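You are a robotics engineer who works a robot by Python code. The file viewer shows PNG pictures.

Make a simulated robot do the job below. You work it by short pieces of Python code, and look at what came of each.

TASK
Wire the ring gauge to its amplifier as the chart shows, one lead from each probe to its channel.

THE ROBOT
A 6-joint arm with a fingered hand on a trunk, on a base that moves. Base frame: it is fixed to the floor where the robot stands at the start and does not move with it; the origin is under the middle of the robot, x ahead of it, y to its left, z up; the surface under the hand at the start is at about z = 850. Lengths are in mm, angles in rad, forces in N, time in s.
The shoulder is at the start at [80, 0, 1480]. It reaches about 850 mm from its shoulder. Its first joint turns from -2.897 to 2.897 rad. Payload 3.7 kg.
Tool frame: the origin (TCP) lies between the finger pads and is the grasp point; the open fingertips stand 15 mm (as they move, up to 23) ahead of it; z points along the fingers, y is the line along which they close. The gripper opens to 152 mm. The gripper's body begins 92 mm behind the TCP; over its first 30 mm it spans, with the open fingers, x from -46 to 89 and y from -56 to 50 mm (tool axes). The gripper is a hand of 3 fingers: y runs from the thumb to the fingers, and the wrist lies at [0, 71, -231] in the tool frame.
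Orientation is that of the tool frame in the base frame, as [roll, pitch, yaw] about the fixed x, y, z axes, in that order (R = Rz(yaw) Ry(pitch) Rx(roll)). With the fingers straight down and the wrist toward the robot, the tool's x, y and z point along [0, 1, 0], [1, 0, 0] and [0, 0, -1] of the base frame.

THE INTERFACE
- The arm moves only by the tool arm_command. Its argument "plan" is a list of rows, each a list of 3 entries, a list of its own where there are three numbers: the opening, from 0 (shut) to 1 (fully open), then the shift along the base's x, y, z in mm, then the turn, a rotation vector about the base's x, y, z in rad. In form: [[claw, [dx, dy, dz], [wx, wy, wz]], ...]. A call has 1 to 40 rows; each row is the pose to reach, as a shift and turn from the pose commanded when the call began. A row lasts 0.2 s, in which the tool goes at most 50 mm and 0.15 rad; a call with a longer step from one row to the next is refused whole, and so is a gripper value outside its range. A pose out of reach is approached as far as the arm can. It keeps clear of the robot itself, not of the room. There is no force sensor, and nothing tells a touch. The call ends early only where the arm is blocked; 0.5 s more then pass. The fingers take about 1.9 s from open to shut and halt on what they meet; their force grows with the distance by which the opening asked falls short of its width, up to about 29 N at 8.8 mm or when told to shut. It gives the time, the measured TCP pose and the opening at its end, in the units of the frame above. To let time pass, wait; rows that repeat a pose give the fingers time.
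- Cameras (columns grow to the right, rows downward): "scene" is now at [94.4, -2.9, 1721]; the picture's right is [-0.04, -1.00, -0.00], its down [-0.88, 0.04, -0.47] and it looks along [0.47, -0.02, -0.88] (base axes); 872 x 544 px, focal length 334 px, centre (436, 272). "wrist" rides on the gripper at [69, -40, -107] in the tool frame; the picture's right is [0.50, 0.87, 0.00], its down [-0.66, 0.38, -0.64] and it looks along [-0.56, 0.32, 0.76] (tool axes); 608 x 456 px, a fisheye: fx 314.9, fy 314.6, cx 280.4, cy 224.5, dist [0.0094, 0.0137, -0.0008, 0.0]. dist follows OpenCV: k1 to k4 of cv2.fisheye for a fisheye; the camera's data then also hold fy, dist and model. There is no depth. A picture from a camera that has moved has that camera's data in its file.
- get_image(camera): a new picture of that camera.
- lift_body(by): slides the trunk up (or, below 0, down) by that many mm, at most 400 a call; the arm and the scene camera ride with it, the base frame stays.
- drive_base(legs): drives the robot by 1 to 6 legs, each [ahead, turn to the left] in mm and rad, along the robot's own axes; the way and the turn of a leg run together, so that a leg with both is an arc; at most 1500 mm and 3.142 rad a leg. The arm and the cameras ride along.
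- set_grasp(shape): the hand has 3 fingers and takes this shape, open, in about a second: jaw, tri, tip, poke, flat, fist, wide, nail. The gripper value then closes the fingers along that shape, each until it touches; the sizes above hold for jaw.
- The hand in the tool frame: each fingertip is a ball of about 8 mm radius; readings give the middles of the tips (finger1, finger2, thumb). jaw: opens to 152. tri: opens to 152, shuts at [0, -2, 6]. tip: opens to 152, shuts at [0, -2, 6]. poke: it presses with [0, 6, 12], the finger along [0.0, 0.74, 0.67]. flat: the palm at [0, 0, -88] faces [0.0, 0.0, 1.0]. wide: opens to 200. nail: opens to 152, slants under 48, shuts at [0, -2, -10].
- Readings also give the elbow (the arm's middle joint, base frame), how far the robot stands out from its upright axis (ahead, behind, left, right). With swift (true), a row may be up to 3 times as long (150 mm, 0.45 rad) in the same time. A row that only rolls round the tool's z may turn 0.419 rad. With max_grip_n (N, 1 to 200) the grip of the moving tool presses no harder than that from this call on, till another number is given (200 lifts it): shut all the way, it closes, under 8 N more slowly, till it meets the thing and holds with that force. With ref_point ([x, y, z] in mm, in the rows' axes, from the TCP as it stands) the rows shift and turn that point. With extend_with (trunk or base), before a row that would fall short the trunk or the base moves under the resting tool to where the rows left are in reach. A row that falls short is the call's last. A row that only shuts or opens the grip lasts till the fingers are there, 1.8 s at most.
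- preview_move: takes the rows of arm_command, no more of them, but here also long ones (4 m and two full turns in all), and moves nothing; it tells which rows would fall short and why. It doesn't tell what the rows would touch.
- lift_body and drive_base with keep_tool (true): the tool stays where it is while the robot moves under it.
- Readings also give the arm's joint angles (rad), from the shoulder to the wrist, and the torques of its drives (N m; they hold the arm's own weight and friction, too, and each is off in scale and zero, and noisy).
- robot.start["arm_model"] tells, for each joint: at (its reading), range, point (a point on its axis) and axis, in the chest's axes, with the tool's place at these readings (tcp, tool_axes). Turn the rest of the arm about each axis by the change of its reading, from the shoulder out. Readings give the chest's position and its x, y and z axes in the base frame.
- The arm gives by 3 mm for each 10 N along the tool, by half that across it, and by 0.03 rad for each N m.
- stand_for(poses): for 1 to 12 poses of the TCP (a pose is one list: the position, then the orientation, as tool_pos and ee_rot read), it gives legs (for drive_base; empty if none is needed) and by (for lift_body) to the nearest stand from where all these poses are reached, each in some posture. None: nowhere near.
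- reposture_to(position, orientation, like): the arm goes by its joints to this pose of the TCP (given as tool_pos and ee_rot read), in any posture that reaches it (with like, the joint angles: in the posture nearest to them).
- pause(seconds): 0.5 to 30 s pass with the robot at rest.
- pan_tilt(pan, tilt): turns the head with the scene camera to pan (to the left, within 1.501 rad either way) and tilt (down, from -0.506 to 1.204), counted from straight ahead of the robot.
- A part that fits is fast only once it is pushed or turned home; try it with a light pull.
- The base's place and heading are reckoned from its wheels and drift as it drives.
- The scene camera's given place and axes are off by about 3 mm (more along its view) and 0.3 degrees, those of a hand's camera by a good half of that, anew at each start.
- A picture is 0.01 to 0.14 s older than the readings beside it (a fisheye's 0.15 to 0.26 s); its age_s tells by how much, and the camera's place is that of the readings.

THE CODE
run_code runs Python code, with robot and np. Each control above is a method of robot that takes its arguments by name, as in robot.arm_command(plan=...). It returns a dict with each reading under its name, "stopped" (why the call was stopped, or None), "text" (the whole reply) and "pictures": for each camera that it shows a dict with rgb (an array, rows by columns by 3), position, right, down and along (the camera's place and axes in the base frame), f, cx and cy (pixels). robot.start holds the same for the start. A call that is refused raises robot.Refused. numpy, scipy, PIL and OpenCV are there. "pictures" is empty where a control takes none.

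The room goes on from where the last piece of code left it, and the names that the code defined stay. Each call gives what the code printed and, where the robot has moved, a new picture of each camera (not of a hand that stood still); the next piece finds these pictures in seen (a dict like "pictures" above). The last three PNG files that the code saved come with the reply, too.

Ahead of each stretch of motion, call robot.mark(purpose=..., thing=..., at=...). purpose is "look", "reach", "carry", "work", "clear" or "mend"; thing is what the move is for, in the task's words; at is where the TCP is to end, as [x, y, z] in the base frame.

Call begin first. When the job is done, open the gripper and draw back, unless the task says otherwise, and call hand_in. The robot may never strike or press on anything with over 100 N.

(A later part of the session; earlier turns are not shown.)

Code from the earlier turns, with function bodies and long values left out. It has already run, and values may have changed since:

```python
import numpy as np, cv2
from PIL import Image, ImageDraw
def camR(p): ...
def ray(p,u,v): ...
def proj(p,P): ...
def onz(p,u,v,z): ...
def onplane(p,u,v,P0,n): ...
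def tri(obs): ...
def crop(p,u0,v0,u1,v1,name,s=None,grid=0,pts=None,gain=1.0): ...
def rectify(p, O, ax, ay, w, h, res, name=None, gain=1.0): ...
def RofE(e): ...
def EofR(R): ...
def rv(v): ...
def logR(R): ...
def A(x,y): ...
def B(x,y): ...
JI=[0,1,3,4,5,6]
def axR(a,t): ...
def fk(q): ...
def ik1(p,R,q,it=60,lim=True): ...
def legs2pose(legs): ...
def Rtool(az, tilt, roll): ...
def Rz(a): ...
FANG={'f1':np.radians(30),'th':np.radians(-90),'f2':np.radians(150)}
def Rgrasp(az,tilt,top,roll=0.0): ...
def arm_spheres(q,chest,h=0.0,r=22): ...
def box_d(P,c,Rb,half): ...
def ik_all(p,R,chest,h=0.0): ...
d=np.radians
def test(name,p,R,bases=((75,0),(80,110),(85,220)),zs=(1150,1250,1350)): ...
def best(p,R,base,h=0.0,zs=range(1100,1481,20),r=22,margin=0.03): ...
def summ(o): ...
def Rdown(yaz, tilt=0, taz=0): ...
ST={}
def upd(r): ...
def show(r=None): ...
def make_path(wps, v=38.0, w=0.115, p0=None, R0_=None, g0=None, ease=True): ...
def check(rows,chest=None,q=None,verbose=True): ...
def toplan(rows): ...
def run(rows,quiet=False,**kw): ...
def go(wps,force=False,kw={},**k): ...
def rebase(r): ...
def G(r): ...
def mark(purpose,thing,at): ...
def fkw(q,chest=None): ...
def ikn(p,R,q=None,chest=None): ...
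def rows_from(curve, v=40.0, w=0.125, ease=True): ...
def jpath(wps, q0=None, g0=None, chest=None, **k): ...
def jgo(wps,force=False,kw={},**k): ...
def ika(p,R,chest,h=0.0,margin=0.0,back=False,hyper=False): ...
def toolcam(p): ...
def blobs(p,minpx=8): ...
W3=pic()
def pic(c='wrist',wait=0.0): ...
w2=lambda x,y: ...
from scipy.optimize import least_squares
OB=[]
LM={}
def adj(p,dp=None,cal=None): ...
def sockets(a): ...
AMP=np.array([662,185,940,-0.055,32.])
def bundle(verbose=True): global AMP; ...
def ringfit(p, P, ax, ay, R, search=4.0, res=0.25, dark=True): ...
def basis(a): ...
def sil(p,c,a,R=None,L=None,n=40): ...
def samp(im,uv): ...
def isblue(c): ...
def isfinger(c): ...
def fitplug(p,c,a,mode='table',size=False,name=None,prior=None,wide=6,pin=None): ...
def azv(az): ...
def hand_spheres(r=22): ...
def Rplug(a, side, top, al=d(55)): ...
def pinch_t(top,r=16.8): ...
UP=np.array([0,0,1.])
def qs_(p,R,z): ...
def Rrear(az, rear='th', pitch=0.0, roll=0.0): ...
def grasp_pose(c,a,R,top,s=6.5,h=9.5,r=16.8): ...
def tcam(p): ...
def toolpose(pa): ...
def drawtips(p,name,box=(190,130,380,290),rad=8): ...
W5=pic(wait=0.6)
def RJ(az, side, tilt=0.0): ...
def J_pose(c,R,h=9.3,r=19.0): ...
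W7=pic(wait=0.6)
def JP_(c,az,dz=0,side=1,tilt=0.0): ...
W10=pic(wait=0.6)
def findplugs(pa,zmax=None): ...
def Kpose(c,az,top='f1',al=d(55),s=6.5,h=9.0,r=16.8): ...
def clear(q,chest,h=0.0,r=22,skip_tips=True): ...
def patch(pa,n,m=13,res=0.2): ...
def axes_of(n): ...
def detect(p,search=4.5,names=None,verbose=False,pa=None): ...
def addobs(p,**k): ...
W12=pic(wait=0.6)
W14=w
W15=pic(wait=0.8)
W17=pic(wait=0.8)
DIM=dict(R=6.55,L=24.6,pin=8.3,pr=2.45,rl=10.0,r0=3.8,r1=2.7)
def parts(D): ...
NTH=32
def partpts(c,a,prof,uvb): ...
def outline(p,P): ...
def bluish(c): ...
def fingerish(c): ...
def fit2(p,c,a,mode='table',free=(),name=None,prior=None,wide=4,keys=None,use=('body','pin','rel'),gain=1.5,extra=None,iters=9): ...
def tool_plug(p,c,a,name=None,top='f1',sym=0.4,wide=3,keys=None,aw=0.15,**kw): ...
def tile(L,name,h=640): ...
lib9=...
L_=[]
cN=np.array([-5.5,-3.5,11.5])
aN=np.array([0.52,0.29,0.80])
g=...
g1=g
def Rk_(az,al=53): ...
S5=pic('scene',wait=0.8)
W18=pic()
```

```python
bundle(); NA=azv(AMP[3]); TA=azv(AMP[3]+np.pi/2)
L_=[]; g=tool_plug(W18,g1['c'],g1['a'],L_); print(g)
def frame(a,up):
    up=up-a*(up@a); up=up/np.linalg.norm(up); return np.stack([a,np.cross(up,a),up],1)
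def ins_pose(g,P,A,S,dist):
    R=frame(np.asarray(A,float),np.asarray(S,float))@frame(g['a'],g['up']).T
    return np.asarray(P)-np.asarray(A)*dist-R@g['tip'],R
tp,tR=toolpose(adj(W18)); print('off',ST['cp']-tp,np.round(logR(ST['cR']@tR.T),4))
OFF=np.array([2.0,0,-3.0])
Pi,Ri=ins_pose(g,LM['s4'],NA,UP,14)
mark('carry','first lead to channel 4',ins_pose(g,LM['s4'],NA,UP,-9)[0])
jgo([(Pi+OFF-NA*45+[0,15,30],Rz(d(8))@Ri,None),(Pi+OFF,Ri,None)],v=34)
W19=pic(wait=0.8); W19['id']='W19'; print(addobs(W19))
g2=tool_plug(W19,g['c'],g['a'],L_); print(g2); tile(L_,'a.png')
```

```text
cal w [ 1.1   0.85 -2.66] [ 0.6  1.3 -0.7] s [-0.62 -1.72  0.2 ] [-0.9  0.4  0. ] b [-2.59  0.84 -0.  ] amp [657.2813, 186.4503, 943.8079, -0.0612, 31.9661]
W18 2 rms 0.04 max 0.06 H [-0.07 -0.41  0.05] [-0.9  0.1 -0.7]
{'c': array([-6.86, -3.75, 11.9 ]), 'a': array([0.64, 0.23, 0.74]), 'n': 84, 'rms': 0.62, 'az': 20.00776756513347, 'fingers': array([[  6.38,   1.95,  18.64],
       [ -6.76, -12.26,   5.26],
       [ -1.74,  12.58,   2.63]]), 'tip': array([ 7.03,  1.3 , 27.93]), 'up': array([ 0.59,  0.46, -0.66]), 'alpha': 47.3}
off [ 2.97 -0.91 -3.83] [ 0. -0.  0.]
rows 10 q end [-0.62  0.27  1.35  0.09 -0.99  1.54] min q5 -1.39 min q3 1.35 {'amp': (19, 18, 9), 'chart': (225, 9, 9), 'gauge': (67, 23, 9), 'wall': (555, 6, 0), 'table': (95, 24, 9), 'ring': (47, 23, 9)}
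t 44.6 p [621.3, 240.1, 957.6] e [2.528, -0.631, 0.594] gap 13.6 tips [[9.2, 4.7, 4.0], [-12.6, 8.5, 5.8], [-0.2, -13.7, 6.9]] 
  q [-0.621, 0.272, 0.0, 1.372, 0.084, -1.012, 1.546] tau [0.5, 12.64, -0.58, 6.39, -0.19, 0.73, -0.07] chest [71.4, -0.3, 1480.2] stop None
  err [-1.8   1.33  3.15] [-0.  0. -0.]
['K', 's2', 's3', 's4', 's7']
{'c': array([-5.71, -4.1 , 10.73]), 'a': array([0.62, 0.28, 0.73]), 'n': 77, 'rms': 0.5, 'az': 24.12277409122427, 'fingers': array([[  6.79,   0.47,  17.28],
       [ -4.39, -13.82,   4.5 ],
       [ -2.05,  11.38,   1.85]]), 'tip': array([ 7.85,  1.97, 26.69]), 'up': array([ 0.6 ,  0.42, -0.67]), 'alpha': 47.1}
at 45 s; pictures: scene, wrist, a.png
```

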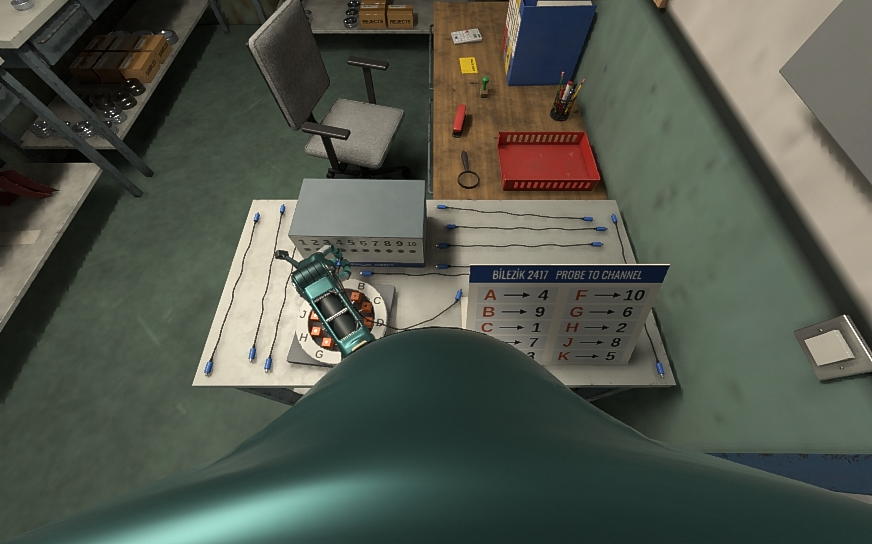

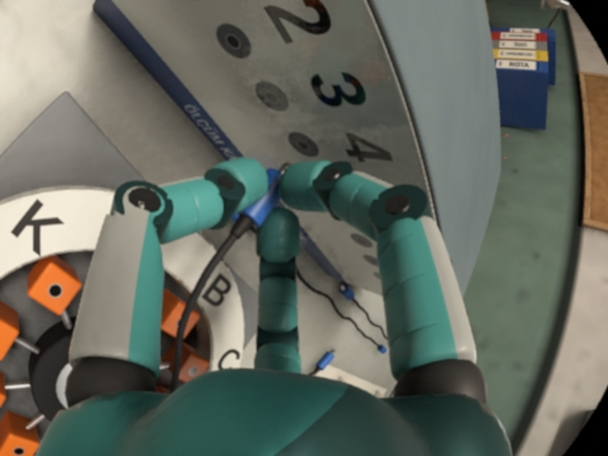

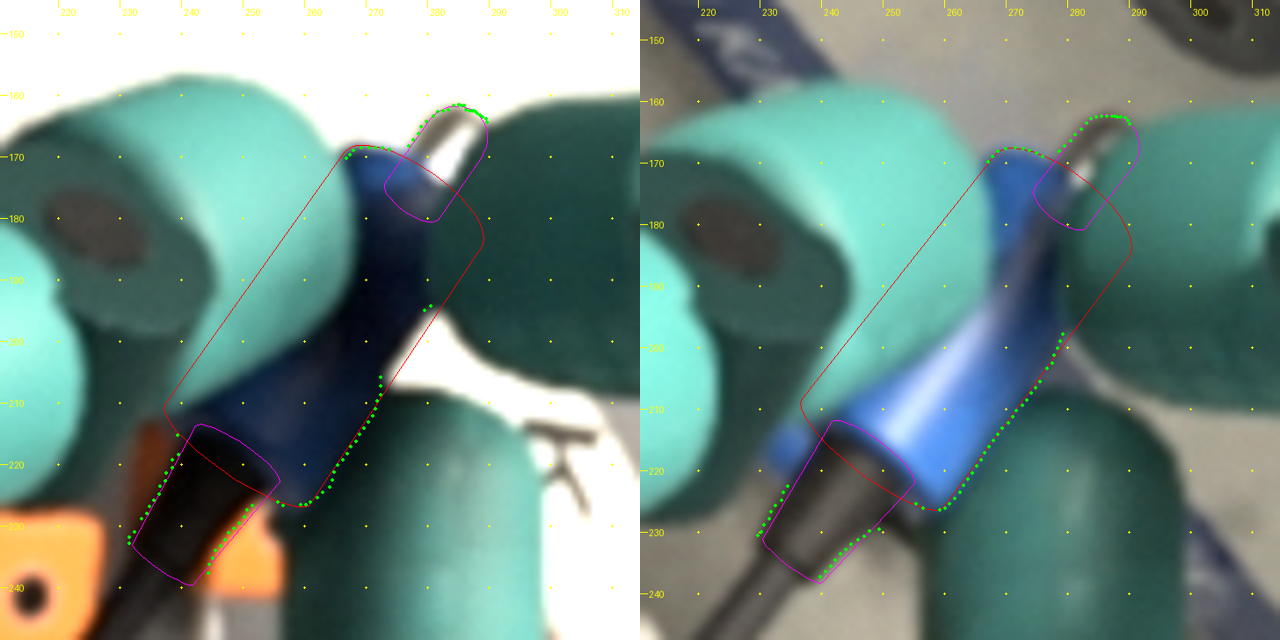

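```python
def localize(p,verbose=True):
    g=[o for o in OB if o[0] is p]
    if not g: print('no landmarks'); return adj(p)
    P=np.array([LM[o[1]] for o in g]); uv=np.array([o[2:4] for o in g]); sg=np.array([[o[4]] for o in g])
    f=lambda x: np.r_[((proj(adj(p,x),P)-uv)/sg).ravel(),x/np.r_[[0.6]*3,[0.002]*3]]
    s_=least_squares(f,np.zeros(6),loss='soft_l1',x_scale=np.r_[[1]*3,[0.003]*3]); p['dp']=s_.x
    if verbose: print('loc',[o[1] for o in g],s_.x[:3],np.round(s_.x[3:]*1000,1),'res',np.round(np.abs(proj(adj(p),P)-uv).max(1),2))
    return adj(p)
def state(p,g,n):
    pa=adj(p); tp,tR=toolpose(pa); ax,ay,nn=axes_of(n); A=-nn
    tip=tp+tR@g['tip']; a=tR@g['a']; e=tip-LM[n]
    print('tip: depth %.2f  right %.2f  down/near %.2f | tilt %.1f %.1f deg | cmd-tool'%(e@A,e@ax,e@ay,np.degrees(a@ax),np.degrees(a@ay)),ST['cp']-tp)
    return tp,tR
localize(W19); state(W19,g2,'s4')
Wa=adj(W19); crop(W19,230,100,350,200,'a.png',grid=10,gain=1.5,pts=proj(Wa,[LM['s4']+r*(TA*np.cos(t)+UP*np.sin(t)) for r in(3,9) for t in np.arange(12)*np.pi/6]));
```

```text
loc ['s2', 's3', 's4', 's7', 'K'] [-0.08  0.41 -0.81] [1.3 0.7 1.2] res [0.2  0.23 0.27 0.2  0.08]
tip: depth -14.95  right -1.37  down/near -2.08 | tilt 2.7 -0.6 deg | cmd-tool [ 2.58 -1.43 -3.58]
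at 45 s; pictures: a.png
```

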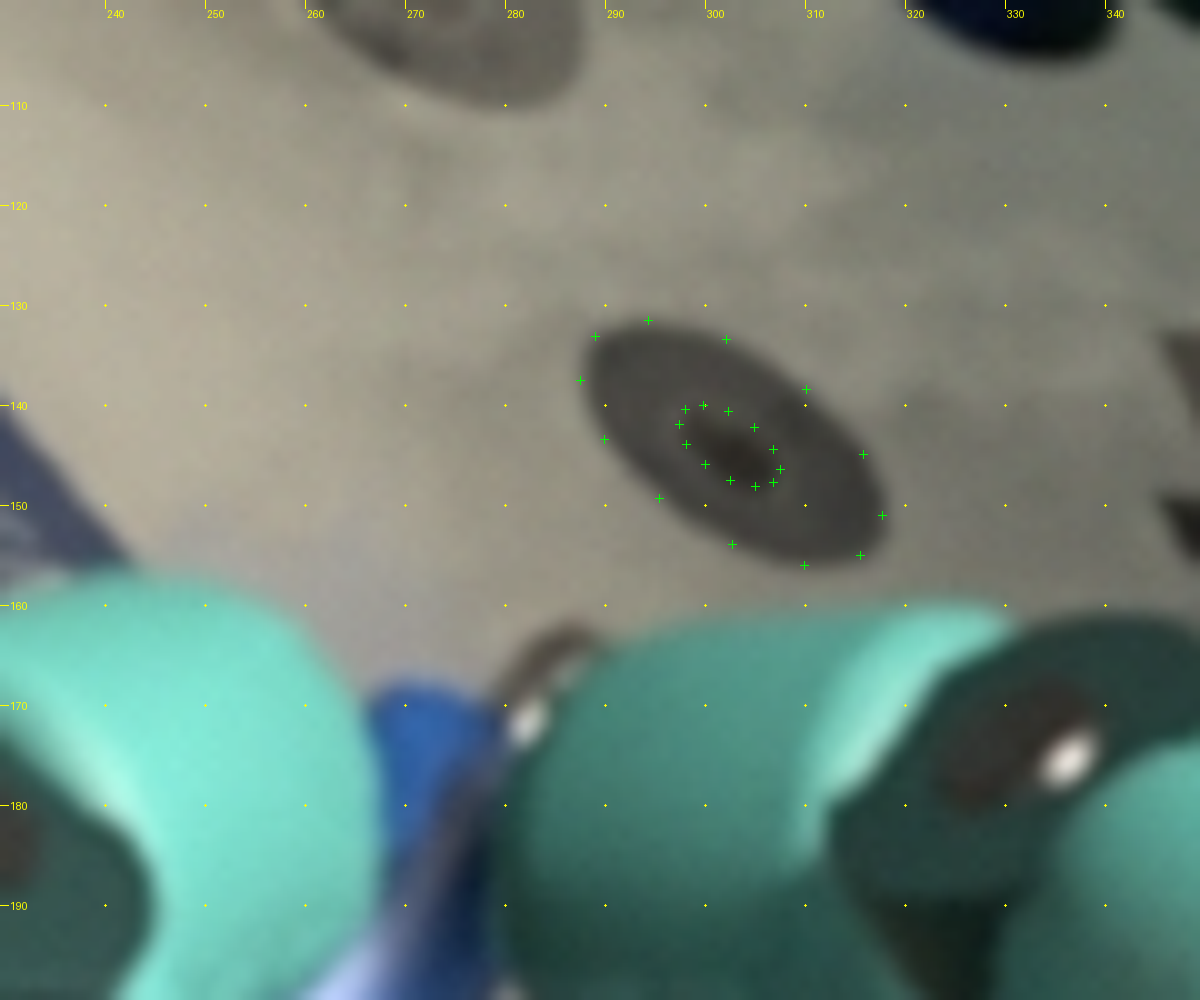

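```python
def corr_pose(p,g,n,S,dist):
    tp,tR=toolpose(adj(p)); A=-axes_of(n)[2]
    P,R=ins_pose(g,LM[n],A,S,dist)
    return P+(ST['cp']-tp),R@tR.T@ST['cR'] 
P,R=corr_pose(W19,g2,'s4',UP,3.0)
mark('work','first lead into channel 4',P+NA*12)
go([(P,R,None)],force=True,v=8)
W20=pic(wait=0.8); W20['id']='W20'; print(addobs(W20)); localize(W20)
L_=[]; g3=tool_plug(W20,g2['c'],g2['a'],L_,use=('body','rel','pin'),wide=2); print(g3); state(W20,g3,'s4'); state(W20,g2,'s4')
Wa=adj(W20); L_.append(crop(W20,255,130,325,200,None,grid=10,gain=1.7,pts=proj(Wa,[LM['s4']+r*(TA*np.cos(t)+UP*np.sin(t)) for r in(3,9) for t in np.arange(12)*np.pi/6]))); tile(L_,'a.png')
```

```text
rows 3 q end [-0.56  0.28  1.34  0.21 -0.98  1.4 ] min q5 -0.98 min q3 1.34 {'amp': (7, 18, 2), 'chart': (212, 10, 2), 'gauge': (67, 23, 0), 'wall': (557, 0, 0), 'table': (96, 24, 0), 'ring': (48, 23, 0)}
t 46.2 p [633.0, 235.3, 955.2] e [2.582, -0.653, 0.615] gap 13.0 tips [[9.2, 4.7, 4.0], [-12.6, 8.5, 5.8], [-0.2, -13.7, 6.9]] 
  q [-0.555, 0.271, 0.0, 1.361, 0.209, -0.997, 1.407] tau [0.53, 12.65, -0.68, 6.48, -0.1, 0.77, -0.08] chest [71.5, -0.6, 1480.2] stop None
  err [-1.9   0.39  2.54] [-0.  0.  0.]
['K', 's2', 's3', 's6']
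loc ['s2', 's3', 's6', 'K'] [-1.38  1.22  0.41] [-0.1 -0.5 -5.9] res [0.09 0.48 0.65 0.1 ]
{'c': array([-6.21, -3.96, 11.43]), 'a': array([0.6 , 0.28, 0.75]), 'n': 60, 'rms': 0.43, 'az': 24.779266237186814, 'fingers': array([[  6.19,   0.81,  18.13],
       [ -4.59, -13.48,   4.99],
       [ -2.46,  11.77,   2.63]]), 'tip': array([ 6.96,  2.12, 27.7 ]), 'up': array([ 0.62,  0.42, -0.66]), 'alpha': 48.3}
tip: depth -3.47  right 1.63  down/near 2.00 | tilt 0.9 1.0 deg | cmd-tool [ 3.37 -0.61 -2.65]
tip: depth -3.70  right 0.96  down/near 0.85 | tilt 0.3 -0.2 deg | cmd-tool [ 3.37 -0.61 -2.65]
at 46 s; pictures: scene, wrist, a.png
```

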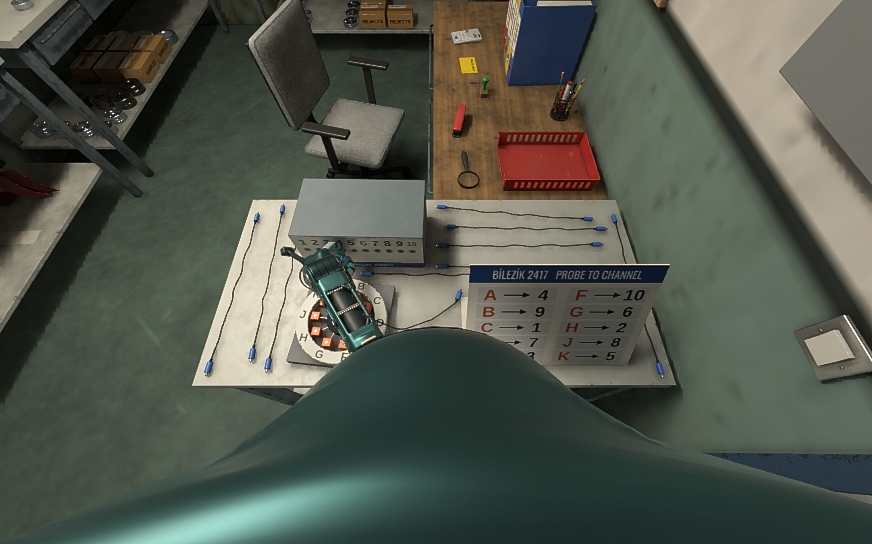

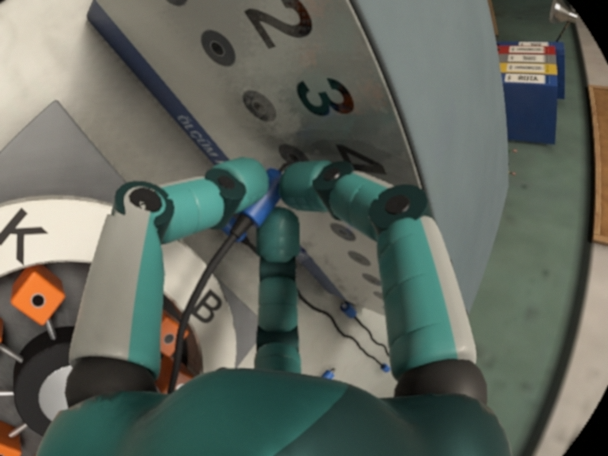

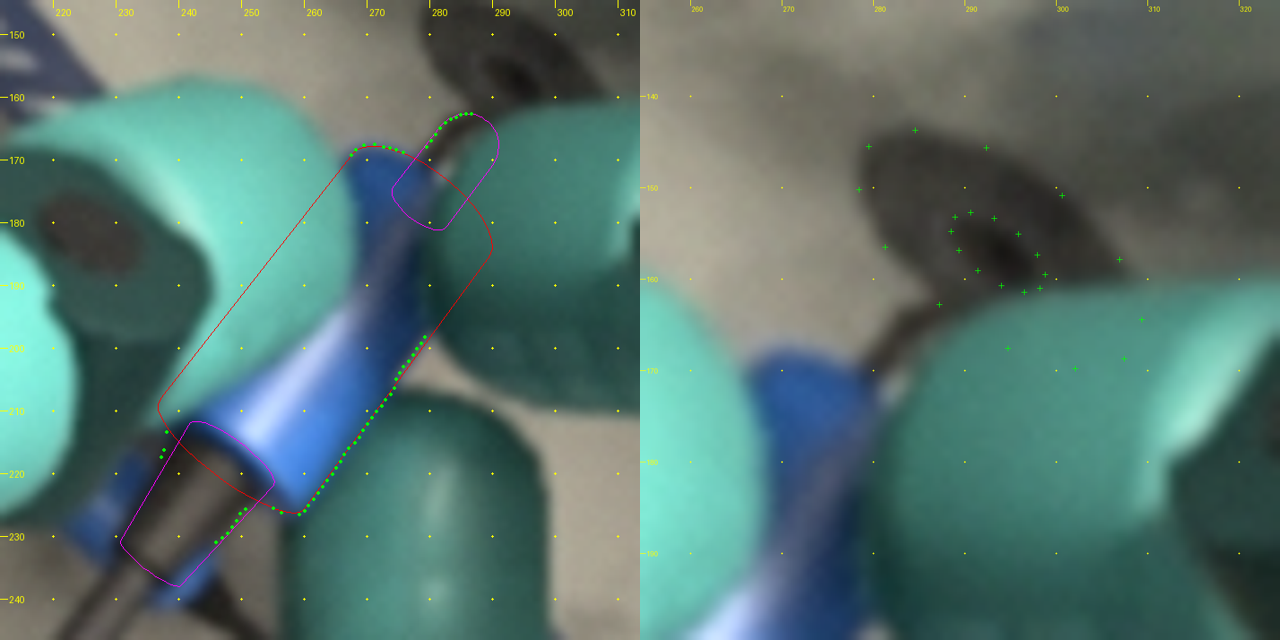

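```python
bundle(2); NA=azv(AMP[3]); TA=azv(AMP[3]+np.pi/2)
for w in (W17,W18,W19,W20):
    gg=tool_plug(w,g2['c'],g2['a'],wide=3); print(w['id'],gg['tip'],gg['a'],gg['rms'],gg['fingers'][1:].ravel())
    if w in (W19,W20) if False else w['id'] in('W19','W20'): state(w,gg,'s4')
    gg=tool_plug(w,g2['c'],g2['a'],wide=3,sym=5.0); print('   free',gg['tip'],gg['a'],gg['rms'],gg['fingers'][1:].ravel())
```

```text
cal w [ 1.17  0.97 -3.02] [0.2 0.7 0.2] s [-0.66 -1.83  0.12] [-0.9  0.5  0.4] b [-2.58  0.85 -0.  ] amp [657.3066, 186.1419, 944.1064, -0.0625, 31.9526]
-1 29 rms 0.15 max 0.43 L7 [-0.07 -0.05 -0.02] [-0.2  1.3 -1.1]
W1 11 rms 0.48 max 1.99 ampBR [-0.1   1.3   0.09] [-1.9 -0.9  2.6]
W3 17 rms 0.27 max 0.96 ampBR [0.35 0.35 0.22] [ 0.3  0.8 -0.7]
W2 17 rms 0.37 max 1.73 ampTR [ 0.04 -1.1  -0.32] [ 0.1  2.1 -0.6]
None 2 rms 0.23 max 0.37 chartTR [0.1  0.1  0.01] [ 0.6 -0.7  1. ]
None 1 rms 0.16 max 0.19 chartTR [ 0.03 -0.03  0.05] [-0.5 -0.4  0. ]
-2 1 rms 0.14 max 0.16 chartTR [-0.13 -0.02 -0.06] [ 0.1  0.2 -0.3]
W5 2 rms 0.06 max 0.10 C [ 0.3  -0.19 -0.32] [-0.8 -0.2 -0.6]
W6 2 rms 0.09 max 0.15 C [-0.01 -0.22 -0.41] [-0.9  0.  -0.1]
W7 2 rms 0.10 max 0.19 D [ 0.02 -0.2  -0.41] [-1.  -0.6  0.2]
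W9 3 rms 0.06 max 0.09 D [ 0.2  -0.05 -0.21] [-0.5  0.1 -0.3]
W10 7 rms 0.07 max 0.15 E [-0.22 -0.16  0.47] [ 1.  -0.5  0.3]
W11 3 rms 0.10 max 0.17 s8 [-0.28 -0.03  0.55] [-0.5 -1.  -0.1]
W12 3 rms 0.02 max 0.04 s8 [ 0.09 -0.07  0.43] [-0.  -1.  -0.1]
W13 3 rms 0.09 max 0.14 s10 [-0.38  0.23 -0.  ] [-0.4  0.1  0.5]
W15 3 rms 0.07 max 0.11 s10 [-0.22 -0.09  0.13] [-0.7 -0.2 -0.3]
W16 4 rms 0.07 max 0.11 s7 [ 0.34  0.46 -0.28] [1.  0.5 0.9]
W17 4 rms 0.08 max 0.16 s10 [ 0.51 -0.35 -0.2 ] [-0.8  0.2 -0.5]
W18 2 rms 0.04 max 0.06 H [ 0.15 -0.42  0.18] [-1.  -0.7 -0.6]
W19 5 rms 0.20 max 0.36 s4 [ 0.13 -0.03 -0.66] [1.2 0.9 1.8]
W20 4 rms 0.29 max 0.63 s6 [-1.16  0.69  0.57] [ 0.1 -0.2 -5. ]
W17 [ 7.27  0.25 25.47] [0.59 0.21 0.78] 0.63 [ -4.95 -13.4    3.33  -1.51  12.33   1.03]
   free [ 7.46  0.12 25.  ] [0.58 0.21 0.79] 0.62 [ -4.54 -14.01   2.51  -1.38  11.78   0.49]
W18 [ 7.1   1.28 27.56] [0.64 0.23 0.73] 0.62 [ -6.53 -12.34   5.06  -1.5   12.49   2.4 ]
   free [ 7.25  1.18 27.2 ] [0.63 0.24 0.74] 0.6 [ -6.27 -12.84   4.42  -1.43  12.06   1.99]
W19 [ 7.89  1.95 26.35] [0.62 0.28 0.73] 0.51 [ -4.15 -13.93   4.2   -1.84  11.28   1.59]
tip: depth -15.03  right -1.37  down/near -2.19 | tilt 2.7 -0.5 deg | cmd-tool [14.14 -4.85 -5.54]
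   free [ 8.26  1.66 25.39] [0.6  0.28 0.74] 0.45 [ -3.44 -14.84   2.91  -1.44  10.43   0.63]
W20 [ 6.99  2.1  27.37] [0.6  0.28 0.75] 0.44 [ -4.34 -13.59   4.71  -2.26  11.67   2.39]
tip: depth -3.51  right 1.66  down/near 1.95 | tilt 0.9 1.1 deg | cmd-tool [ 3.1  -0.14 -2.78]
   free [ 7.33  1.83 26.46] [0.59 0.29 0.76] 0.38 [ -3.64 -14.48   3.41  -1.89  10.83   1.44]
at 46 s; pictures: none, as the robot has not moved
```

```python
g4=tool_plug(W20,g2['c'],g2['a'],wide=3,sym=1.0); print(g4['tip']); tp,tR=state(W20,g4,'s4')
e=tp+tR@g4['tip']-LM['s4']; lat=e-NA*(e@NA); p0=ST['cp']-lat*0.9; R=ST['cR']
run([(p0+NA*1.0,R,G(14)),(p0+NA*3,R,G(14)),(p0+NA*5.2,R,G(14)),(p0+NA*7.5,R,G(14))])
W21=pic(wait=0.8); W21['id']='W21'; print(addobs(W21)); localize(W21)
L_=[]; g5=tool_plug(W21,g4['c'],g4['a'],L_,use=('body','rel'),wide=2,sym=1.0); print(g5); state(W21,g5,'s4'); state(W21,g4,'s4')
Wa=adj(W21); L_.append(crop(W21,255,130,325,200,None,grid=10,gain=1.7,pts=proj(Wa,[LM['s4']+r*(TA*np.cos(t)+UP*np.sin(t)) for r in(3,9) for t in np.arange(12)*np.pi/6]))); tile(L_,'a.png')
```

```text
[ 7.13  2.01 27.02]
tip: depth -3.70  right 1.48  down/near 1.66 | tilt 1.3 1.5 deg | cmd-tool [ 3.1  -0.14 -2.78]
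t 47.5 p [639.3, 236.1, 956.1] e [2.583, -0.652, 0.615] gap 13.1 tips [[9.2, 4.7, 4.0], [-12.6, 8.5, 5.8], [-0.2, -13.7, 6.9]] 
  q [-0.55, 0.293, 0.0, 1.333, 0.215, -0.995, 1.4] tau [1.54, 15.24, -0.45, 6.51, -0.51, 1.28, -0.25] chest [69.6, 0.7, 1477.3] stop None
  err [-3.17  0.32  1.94] [-0.  0.  0.]
['K', 's2', 's3', 's6']
loc ['s2', 's3', 's6', 'K'] [-0.46 -0.37  0.02] [-0.2  2.7  2.8] res [0.36 0.16 0.43 0.14]
{'c': array([-6.91, -4.05, 10.76]), 'a': array([0.6 , 0.32, 0.73]), 'n': 50, 'rms': 0.48, 'az': 28.147747060685155, 'fingers': array([[  7.56,   0.68,  18.  ],
       [ -3.01, -13.56,   4.65],
       [ -1.89,  11.82,   3.11]]), 'tip': array([ 6.21,  2.97, 26.7 ]), 'up': array([ 0.62,  0.38, -0.68]), 'alpha': 47.0}
tip: depth 1.62  right 0.45  down/near 1.00 | tilt 2.4 -0.3 deg | cmd-tool [ 4.63 -1.03 -2.01]
tip: depth 2.16  right -0.80  down/near 1.06 | tilt 0.9 1.8 deg | cmd-tool [ 4.63 -1.03 -2.01]
at 47 s; pictures: scene, wrist, a.png
```

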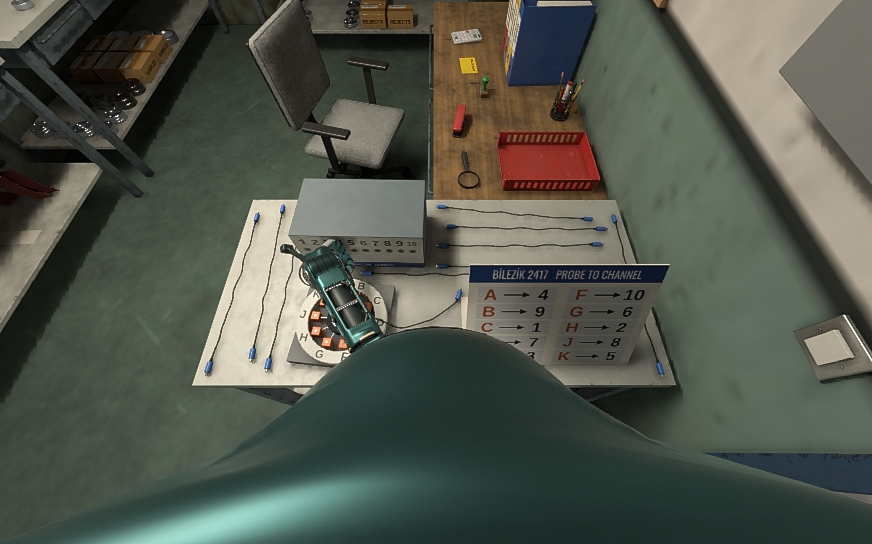

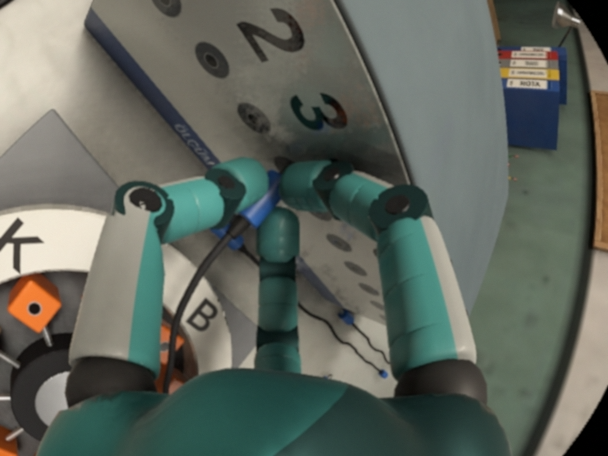

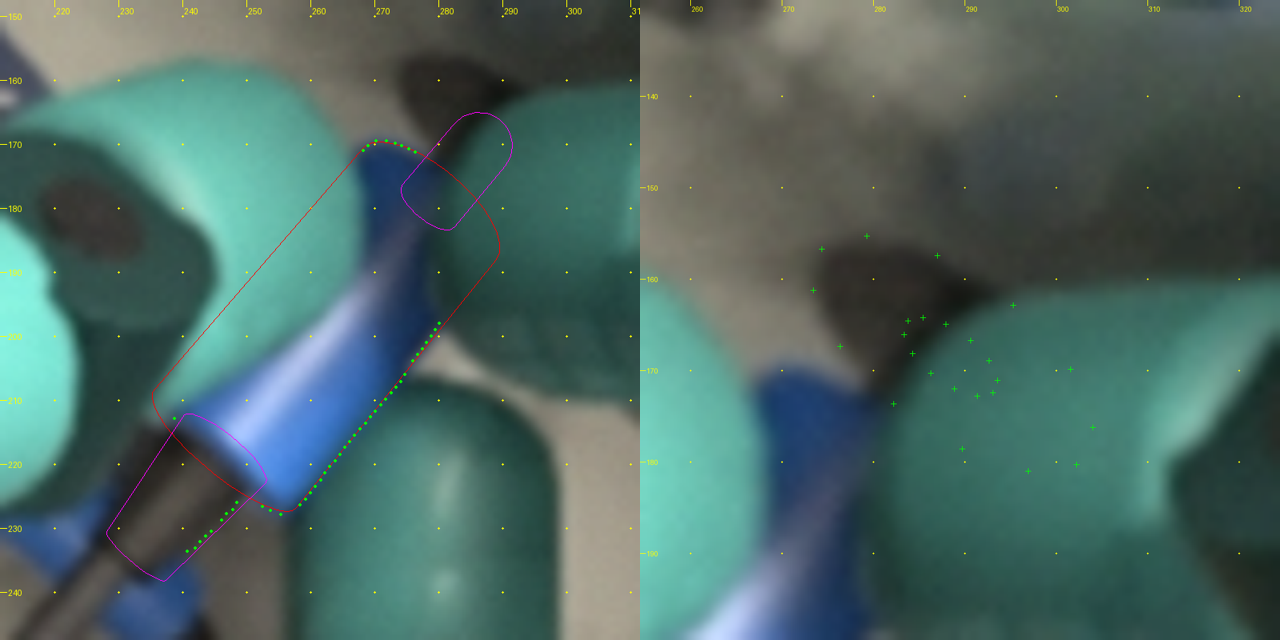

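```python
def force_est(tau,tau0,q):
    t,R,P,A=fk(q); J=np.cross(A,t-P); dt=(np.array(tau)-np.array(tau0))[JI]*1000; w=1/np.array([300,500,300,150,120,80.])
    return np.linalg.lstsq(J*w[:,None],dt*w,rcond=None)[0]   # force the tool exerts
tau0=[0.53,12.65,-0.68,6.48,-0.1,0.77,-0.08]; print(force_est(ST['r']['joint torques'],tau0,ST['q']))
p1=ST['cp'].copy()
run([(p1+NA*1.2+UP*0.4,R,G(14)),(p1+NA*2.4+UP*0.6,R,G(14)),(p1+NA*3.5+UP*0.6,R,G(14))])
print(force_est(ST['r']['joint torques'],tau0,ST['q']))
def look(n,g,name='a.png',use=('body','rel'),sym=1.0,wide=2.5,wait=0.8):
    w=pic(wait=wait); w['id']='P%d'%w['id']; addobs(w); localize(w)
    L_=[]; gg=tool_plug(w,g['c'],g['a'],L_,use=use,wide=wide,sym=sym); print('c',gg['c'],'a',gg['a'],'tip',gg['tip'],'rms',gg['rms'],gg['n'],'alpha',gg['alpha'],'fing',gg['fingers'].ravel()); state(w,gg,n)
    ax,ay,nn=axes_of(n); m=proj(adj(w),LM[n])
    L_.append(crop(w,m[0]-40,m[1]-40,m[0]+40,m[1]+40,None,grid=10,gain=1.6,pts=proj(adj(w),[LM[n]+r*(ax*np.cos(t)+ay*np.sin(t)) for r in((3,9) if n[0]=='s' else (3,)) for t in np.arange(10)*np.pi/5]))); tile(L_,name)
    return w,gg
W22,g6=look('s4',g5)
```

```text
[ 5.07  0.31 -1.61]
t 48.6 p [641.4, 237.9, 955.8] e [2.586, -0.65, 0.613] gap 13.3 tips [[6.6, 3.5, 2.6], [-12.8, 6.9, 5.0], [-0.5, -13.7, 4.8]] 
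  q [-0.548, 0.302, 0.0, 1.321, 0.218, -0.995, 1.396] tau [2.2, 15.85, -0.6, 7.24, -0.82, 1.59, -0.37] chest [70.1, 0.5, 1479.6] stop None
  err [-4.56  2.34  1.04] [-0.    0.01  0.  ]
[ 5.88 -0.63 -0.08]
loc ['s2', 's6', 'K'] [-0.93  0.68 -0.21] [0.9 2.1 0.9] res [0.24 0.25 0.07]
c [-6.61 -4.8   8.47] a [0.6  0.35 0.72] tip [ 6.55  2.8  24.1 ] rms 0.41 44 alpha 45.8 fing [  6.66  -0.58  15.27  -2.15 -13.22   2.77  -2.04  10.77   3.16]
tip: depth 2.12  right -0.69  down/near -1.04 | tilt 3.6 -1.3 deg | cmd-tool [ 5.81 -1.69 -1.63]
at 49 s; pictures: scene, wrist, a.png
```

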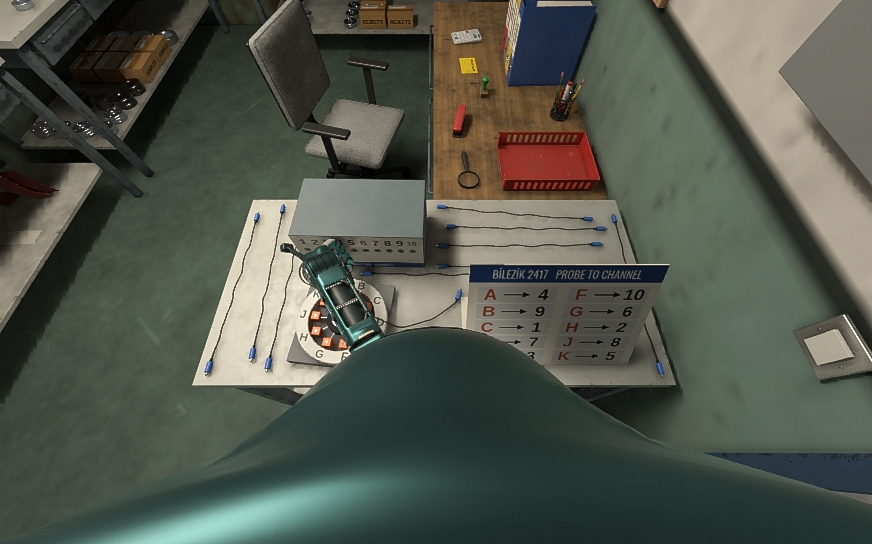

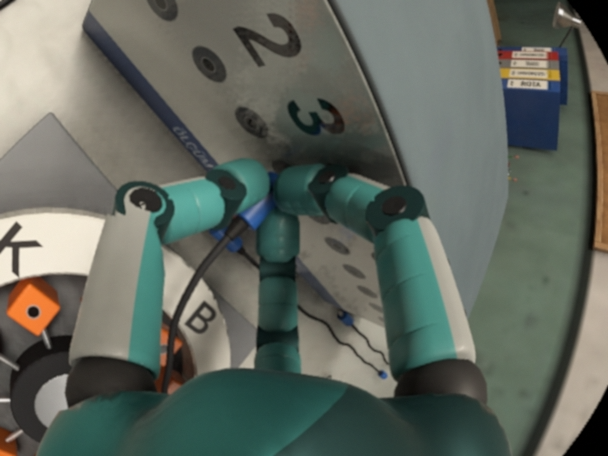

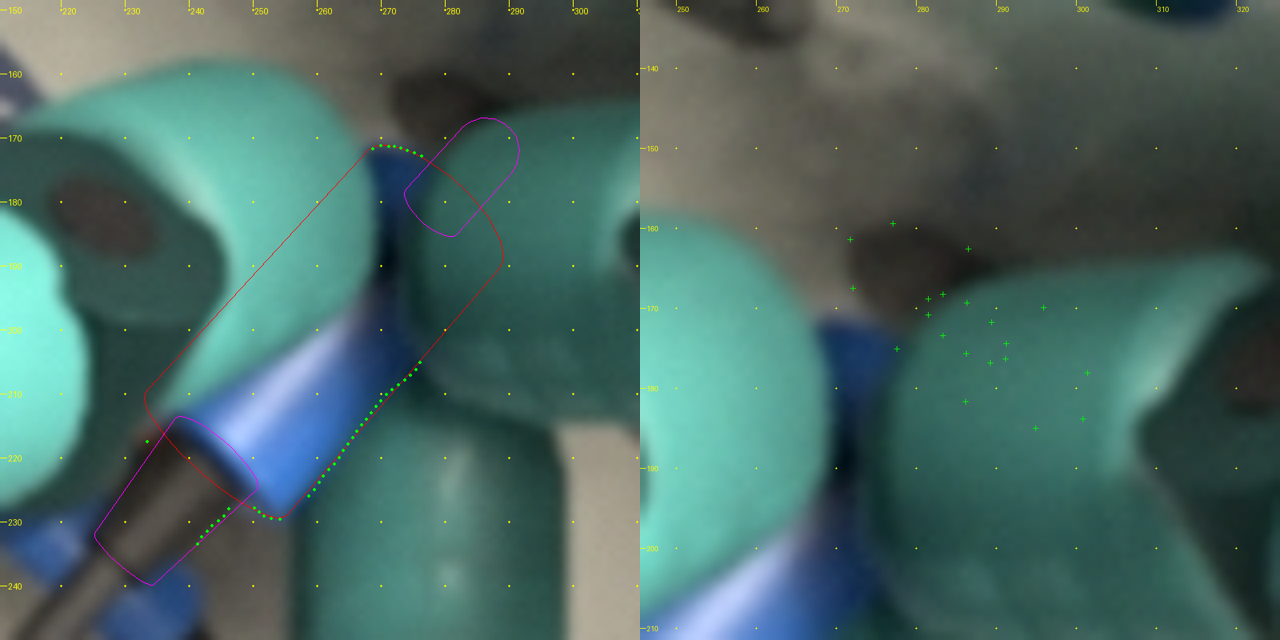

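```python
p1=ST['cp'].copy()
run([(p1,R,G(10))],max_grip_n=22)
print(force_est(ST['r']['joint torques'],tau0,ST['q']))
W23,g7=look('s4',g6,'b.png')
run([(p1+NA*1.0-UP*0.3,R,G(10)),(p1+NA*2.0-UP*0.6,R,G(10)),(p1+NA*3.0-UP*0.6,R,G(10))])
print(force_est(ST['r']['joint torques'],tau0,ST['q']))
W24,g8=look('s4',g7)
```

```text
t 49.2 p [641.4, 237.0, 956.9] e [2.583, -0.651, 0.615] gap 12.0 tips [[1.8, 0.7, -1.0], [-11.0, 6.2, 4.6], [-0.8, -10.7, 3.9]] 
  q [-0.546, 0.302, 0.0, 1.321, 0.216, -0.995, 1.396] tau [1.49, 14.93, -0.67, 6.79, -0.57, 1.42, -0.27] chest [70.0, -0.0, 1479.7] stop None
  err [-4.56  1.44  2.14] [-0.  0.  0.]
[ 4.95  0.21 -1.04]
loc ['s2', 's3', 's6', 'K'] [-0.39 -0.2   0.45] [-0.2  3.4  3.5] res [0.33 0.06 0.3  0.18]
c [-10.33  -5.2   11.83] a [0.61 0.33 0.72] tip [ 2.88  2.06 27.58] rms 0.8 21 alpha 46.3 fing [  0.04   1.21  18.57  -1.84 -10.06   8.83  -1.79   9.68   9.32]
tip: depth 2.92  right 0.93  down/near 3.13 | tilt 2.9 -1.0 deg | cmd-tool [ 5.11 -1.55 -2.28]
t 50.0 p [641.7, 236.5, 956.8] e [2.585, -0.649, 0.612] gap 12.0 tips [[0.6, 0.0, -1.3], [-11.0, 6.2, 4.6], [-0.8, -10.7, 3.9]] 
  q [-0.543, 0.305, 0.0, 1.316, 0.222, -0.995, 1.391] tau [1.89, 16.87, -0.77, 7.03, -0.97, 1.83, -0.43] chest [68.5, -0.7, 1478.7] stop None
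  err [-7.25  1.13  2.64] [-0.    0.01  0.  ]
[ 7.98  0.44 -1.3 ]
loc ['s2', 's3', 's6', 'K'] [-0.41 -0.75  0.45] [-0.6  3.1  2.7] res [0.38 0.15 0.39 0.18]
c [-10.36  -5.4   11.83] a [0.64 0.32 0.69] tip [ 3.69  1.55 26.98] rms 0.6 21 alpha 44.0 fing [-0.34  1.67 17.85 -1.74 -9.86  9.32 -1.04  9.88  9.15]
tip: depth 3.09  right 1.05  down/near 2.60 | tilt 0.9 -3.0 deg | cmd-tool [ 7.9  -0.72 -2.75]
at 50 s; pictures: scene, wrist, b.png, a.png
```

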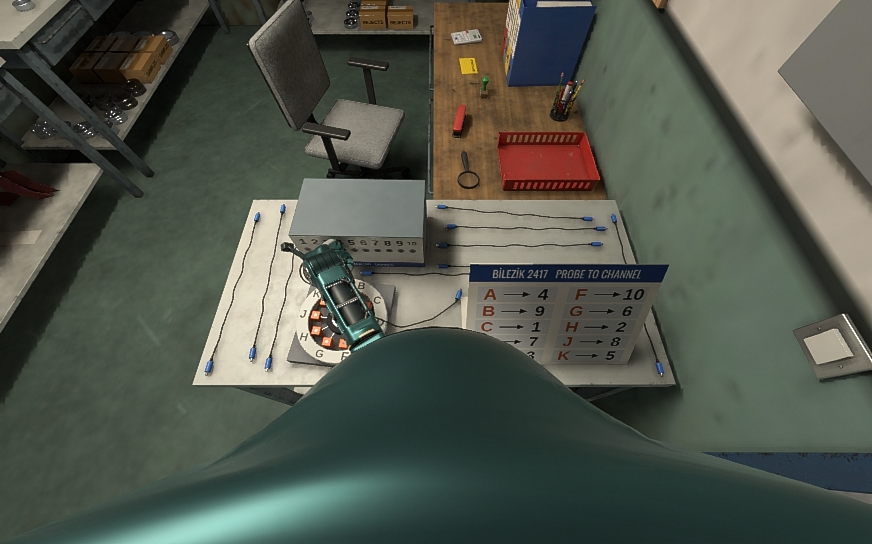

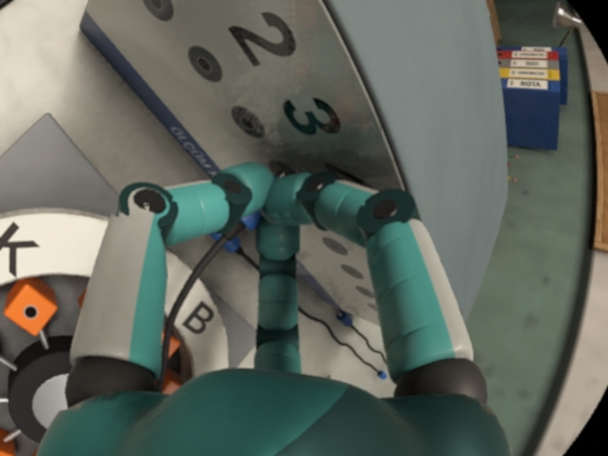

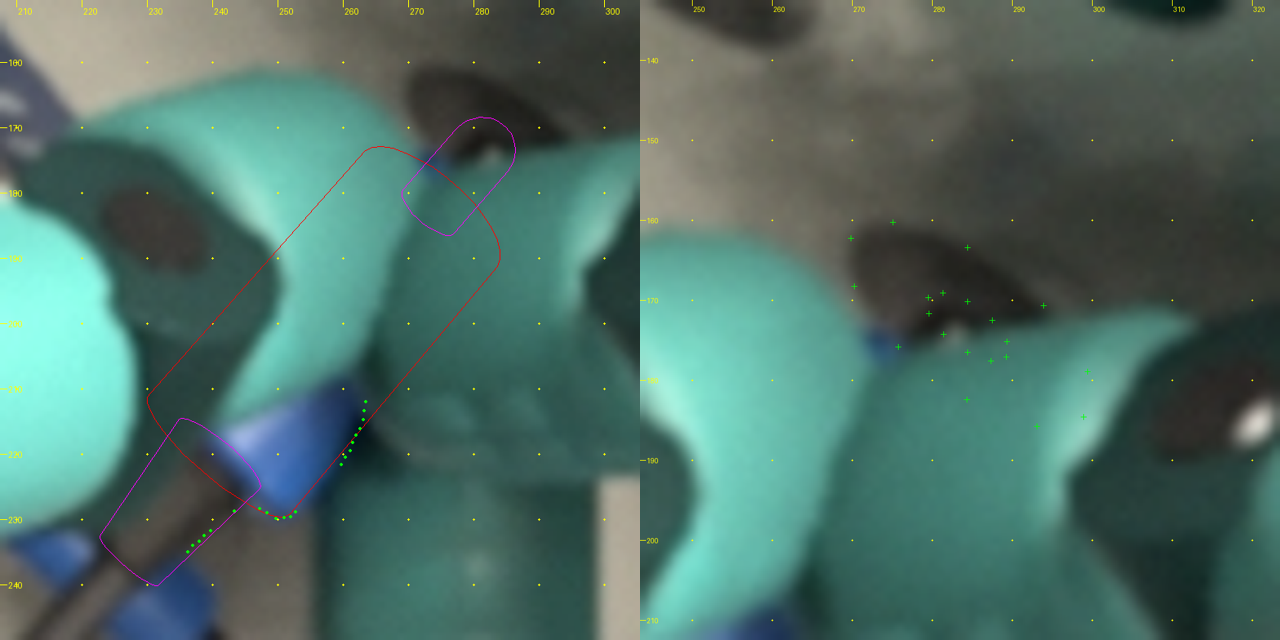

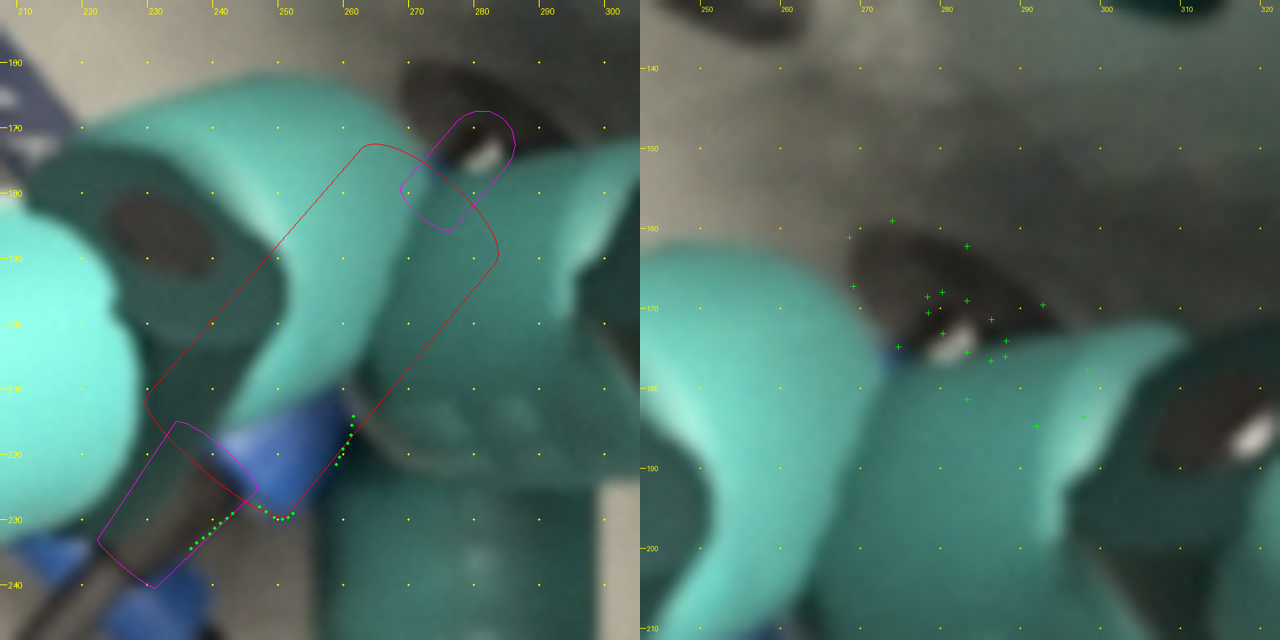

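```python
L_=[crop(w,260,130,440,260,None,grid=10,gain=1.7) for w in (W20,W22)]; tile(L_,'a.png',600)
L_=[crop(w,260,130,440,260,None,grid=10,gain=1.7) for w in (W21,W24)]; tile(L_,'b.png',600)
```

```text
at 50 s; pictures: a.png, b.png
```

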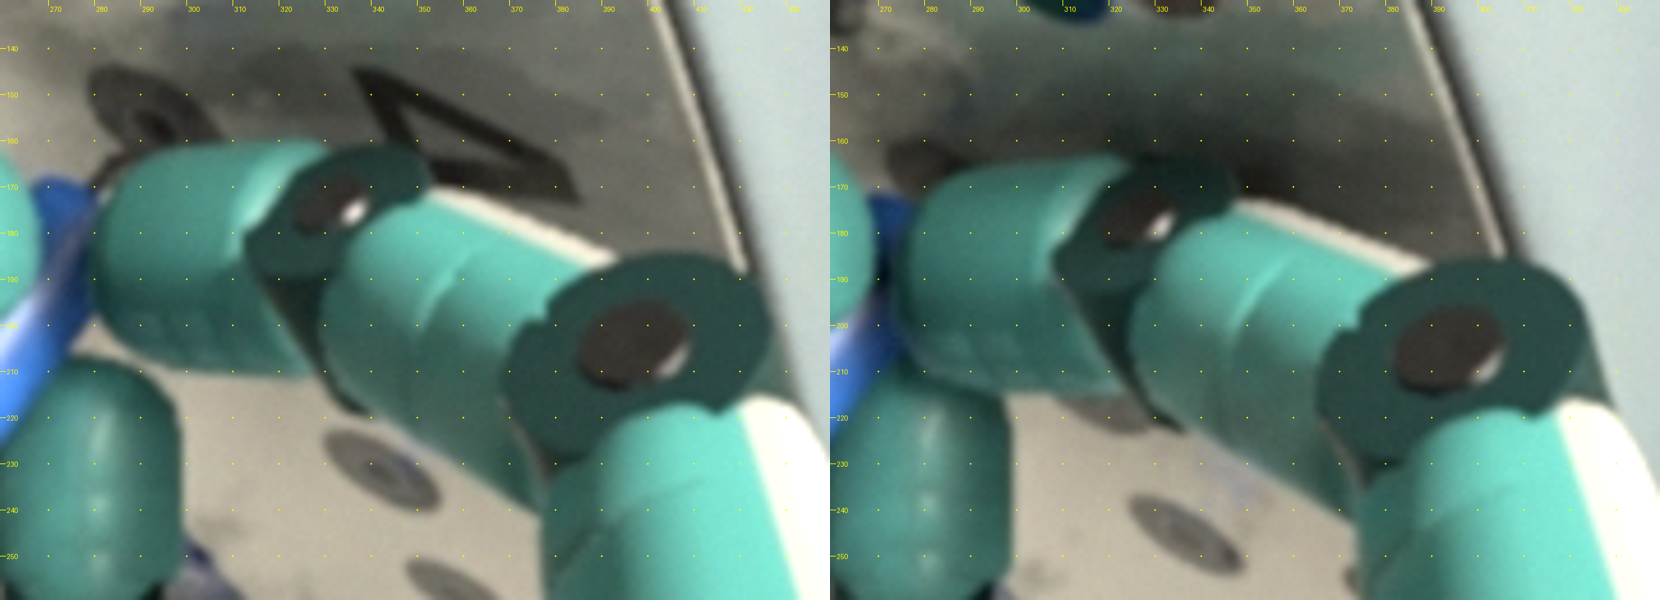

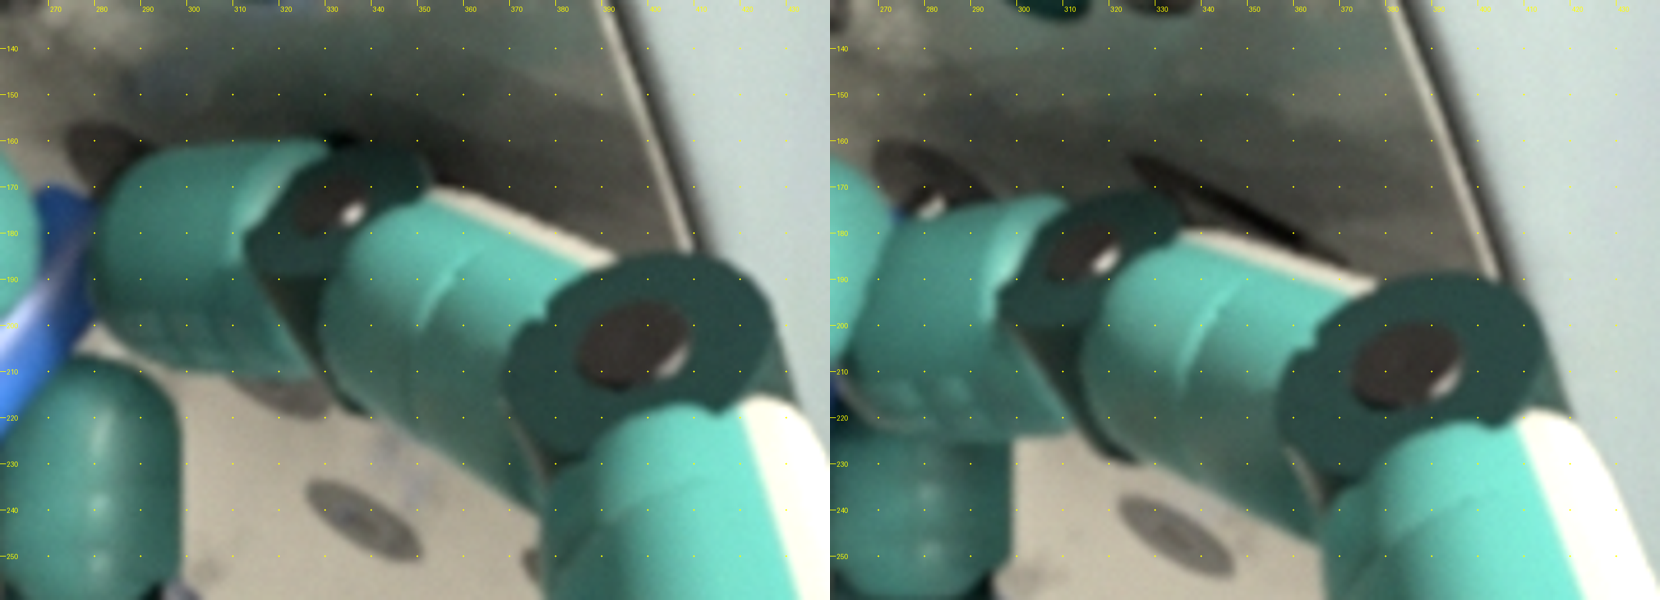

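```python
mark('mend','first lead into channel 4',ST['cp']-NA*12)
p1=ST['cp'].copy()
run([(p1-NA*3,R,G(10)),(p1-NA*7,R,G(10)),(p1-NA*11,R,G(10)),(p1-NA*14,R,G(10))],max_grip_n=13)
print(force_est(ST['r']['joint torques'],tau0,ST['q']))
W25,g9=look('s4',g6,use=('body','rel','pin'),wide=4)
```

```text
t 51.3 p [632.3, 236.3, 958.1] e [2.576, -0.656, 0.617] gap 10.2 tips [[3.2, 1.5, 2.0], [-9.5, 6.2, 5.7], [-0.1, -11.2, 4.5]] 
  q [-0.559, 0.272, 0.0, 1.365, 0.206, -0.997, 1.41] tau [-0.24, 10.61, -0.59, 4.77, 0.29, 0.23, 0.21] chest [70.9, -1.0, 1478.5] stop None
  err [-2.68  0.05  3.94] [-0. -0. -0.]
[-0.62  1.05 -4.02]
loc ['s2', 's3', 's7', 'K'] [-0.15  0.08 -0.78] [0.8 1.2 1.7] res [0.22 0.15 0.39 0.1 ]
too few edges 5
c [-6.61 -4.8   8.47] a [0.6  0.35 0.72] tip [ 6.55  2.8  24.1 ] rms 0.0 0 alpha 45.8 fing [  3.48  -0.54  12.86   0.1  -10.97   4.08  -1.15   8.8    4.51]
tip: depth -3.64  right 1.35  down/near -2.95 | tilt 3.7 -2.0 deg | cmd-tool [ 0.84  0.66 -3.89]
at 51 s; pictures: scene, wrist, a.png
```

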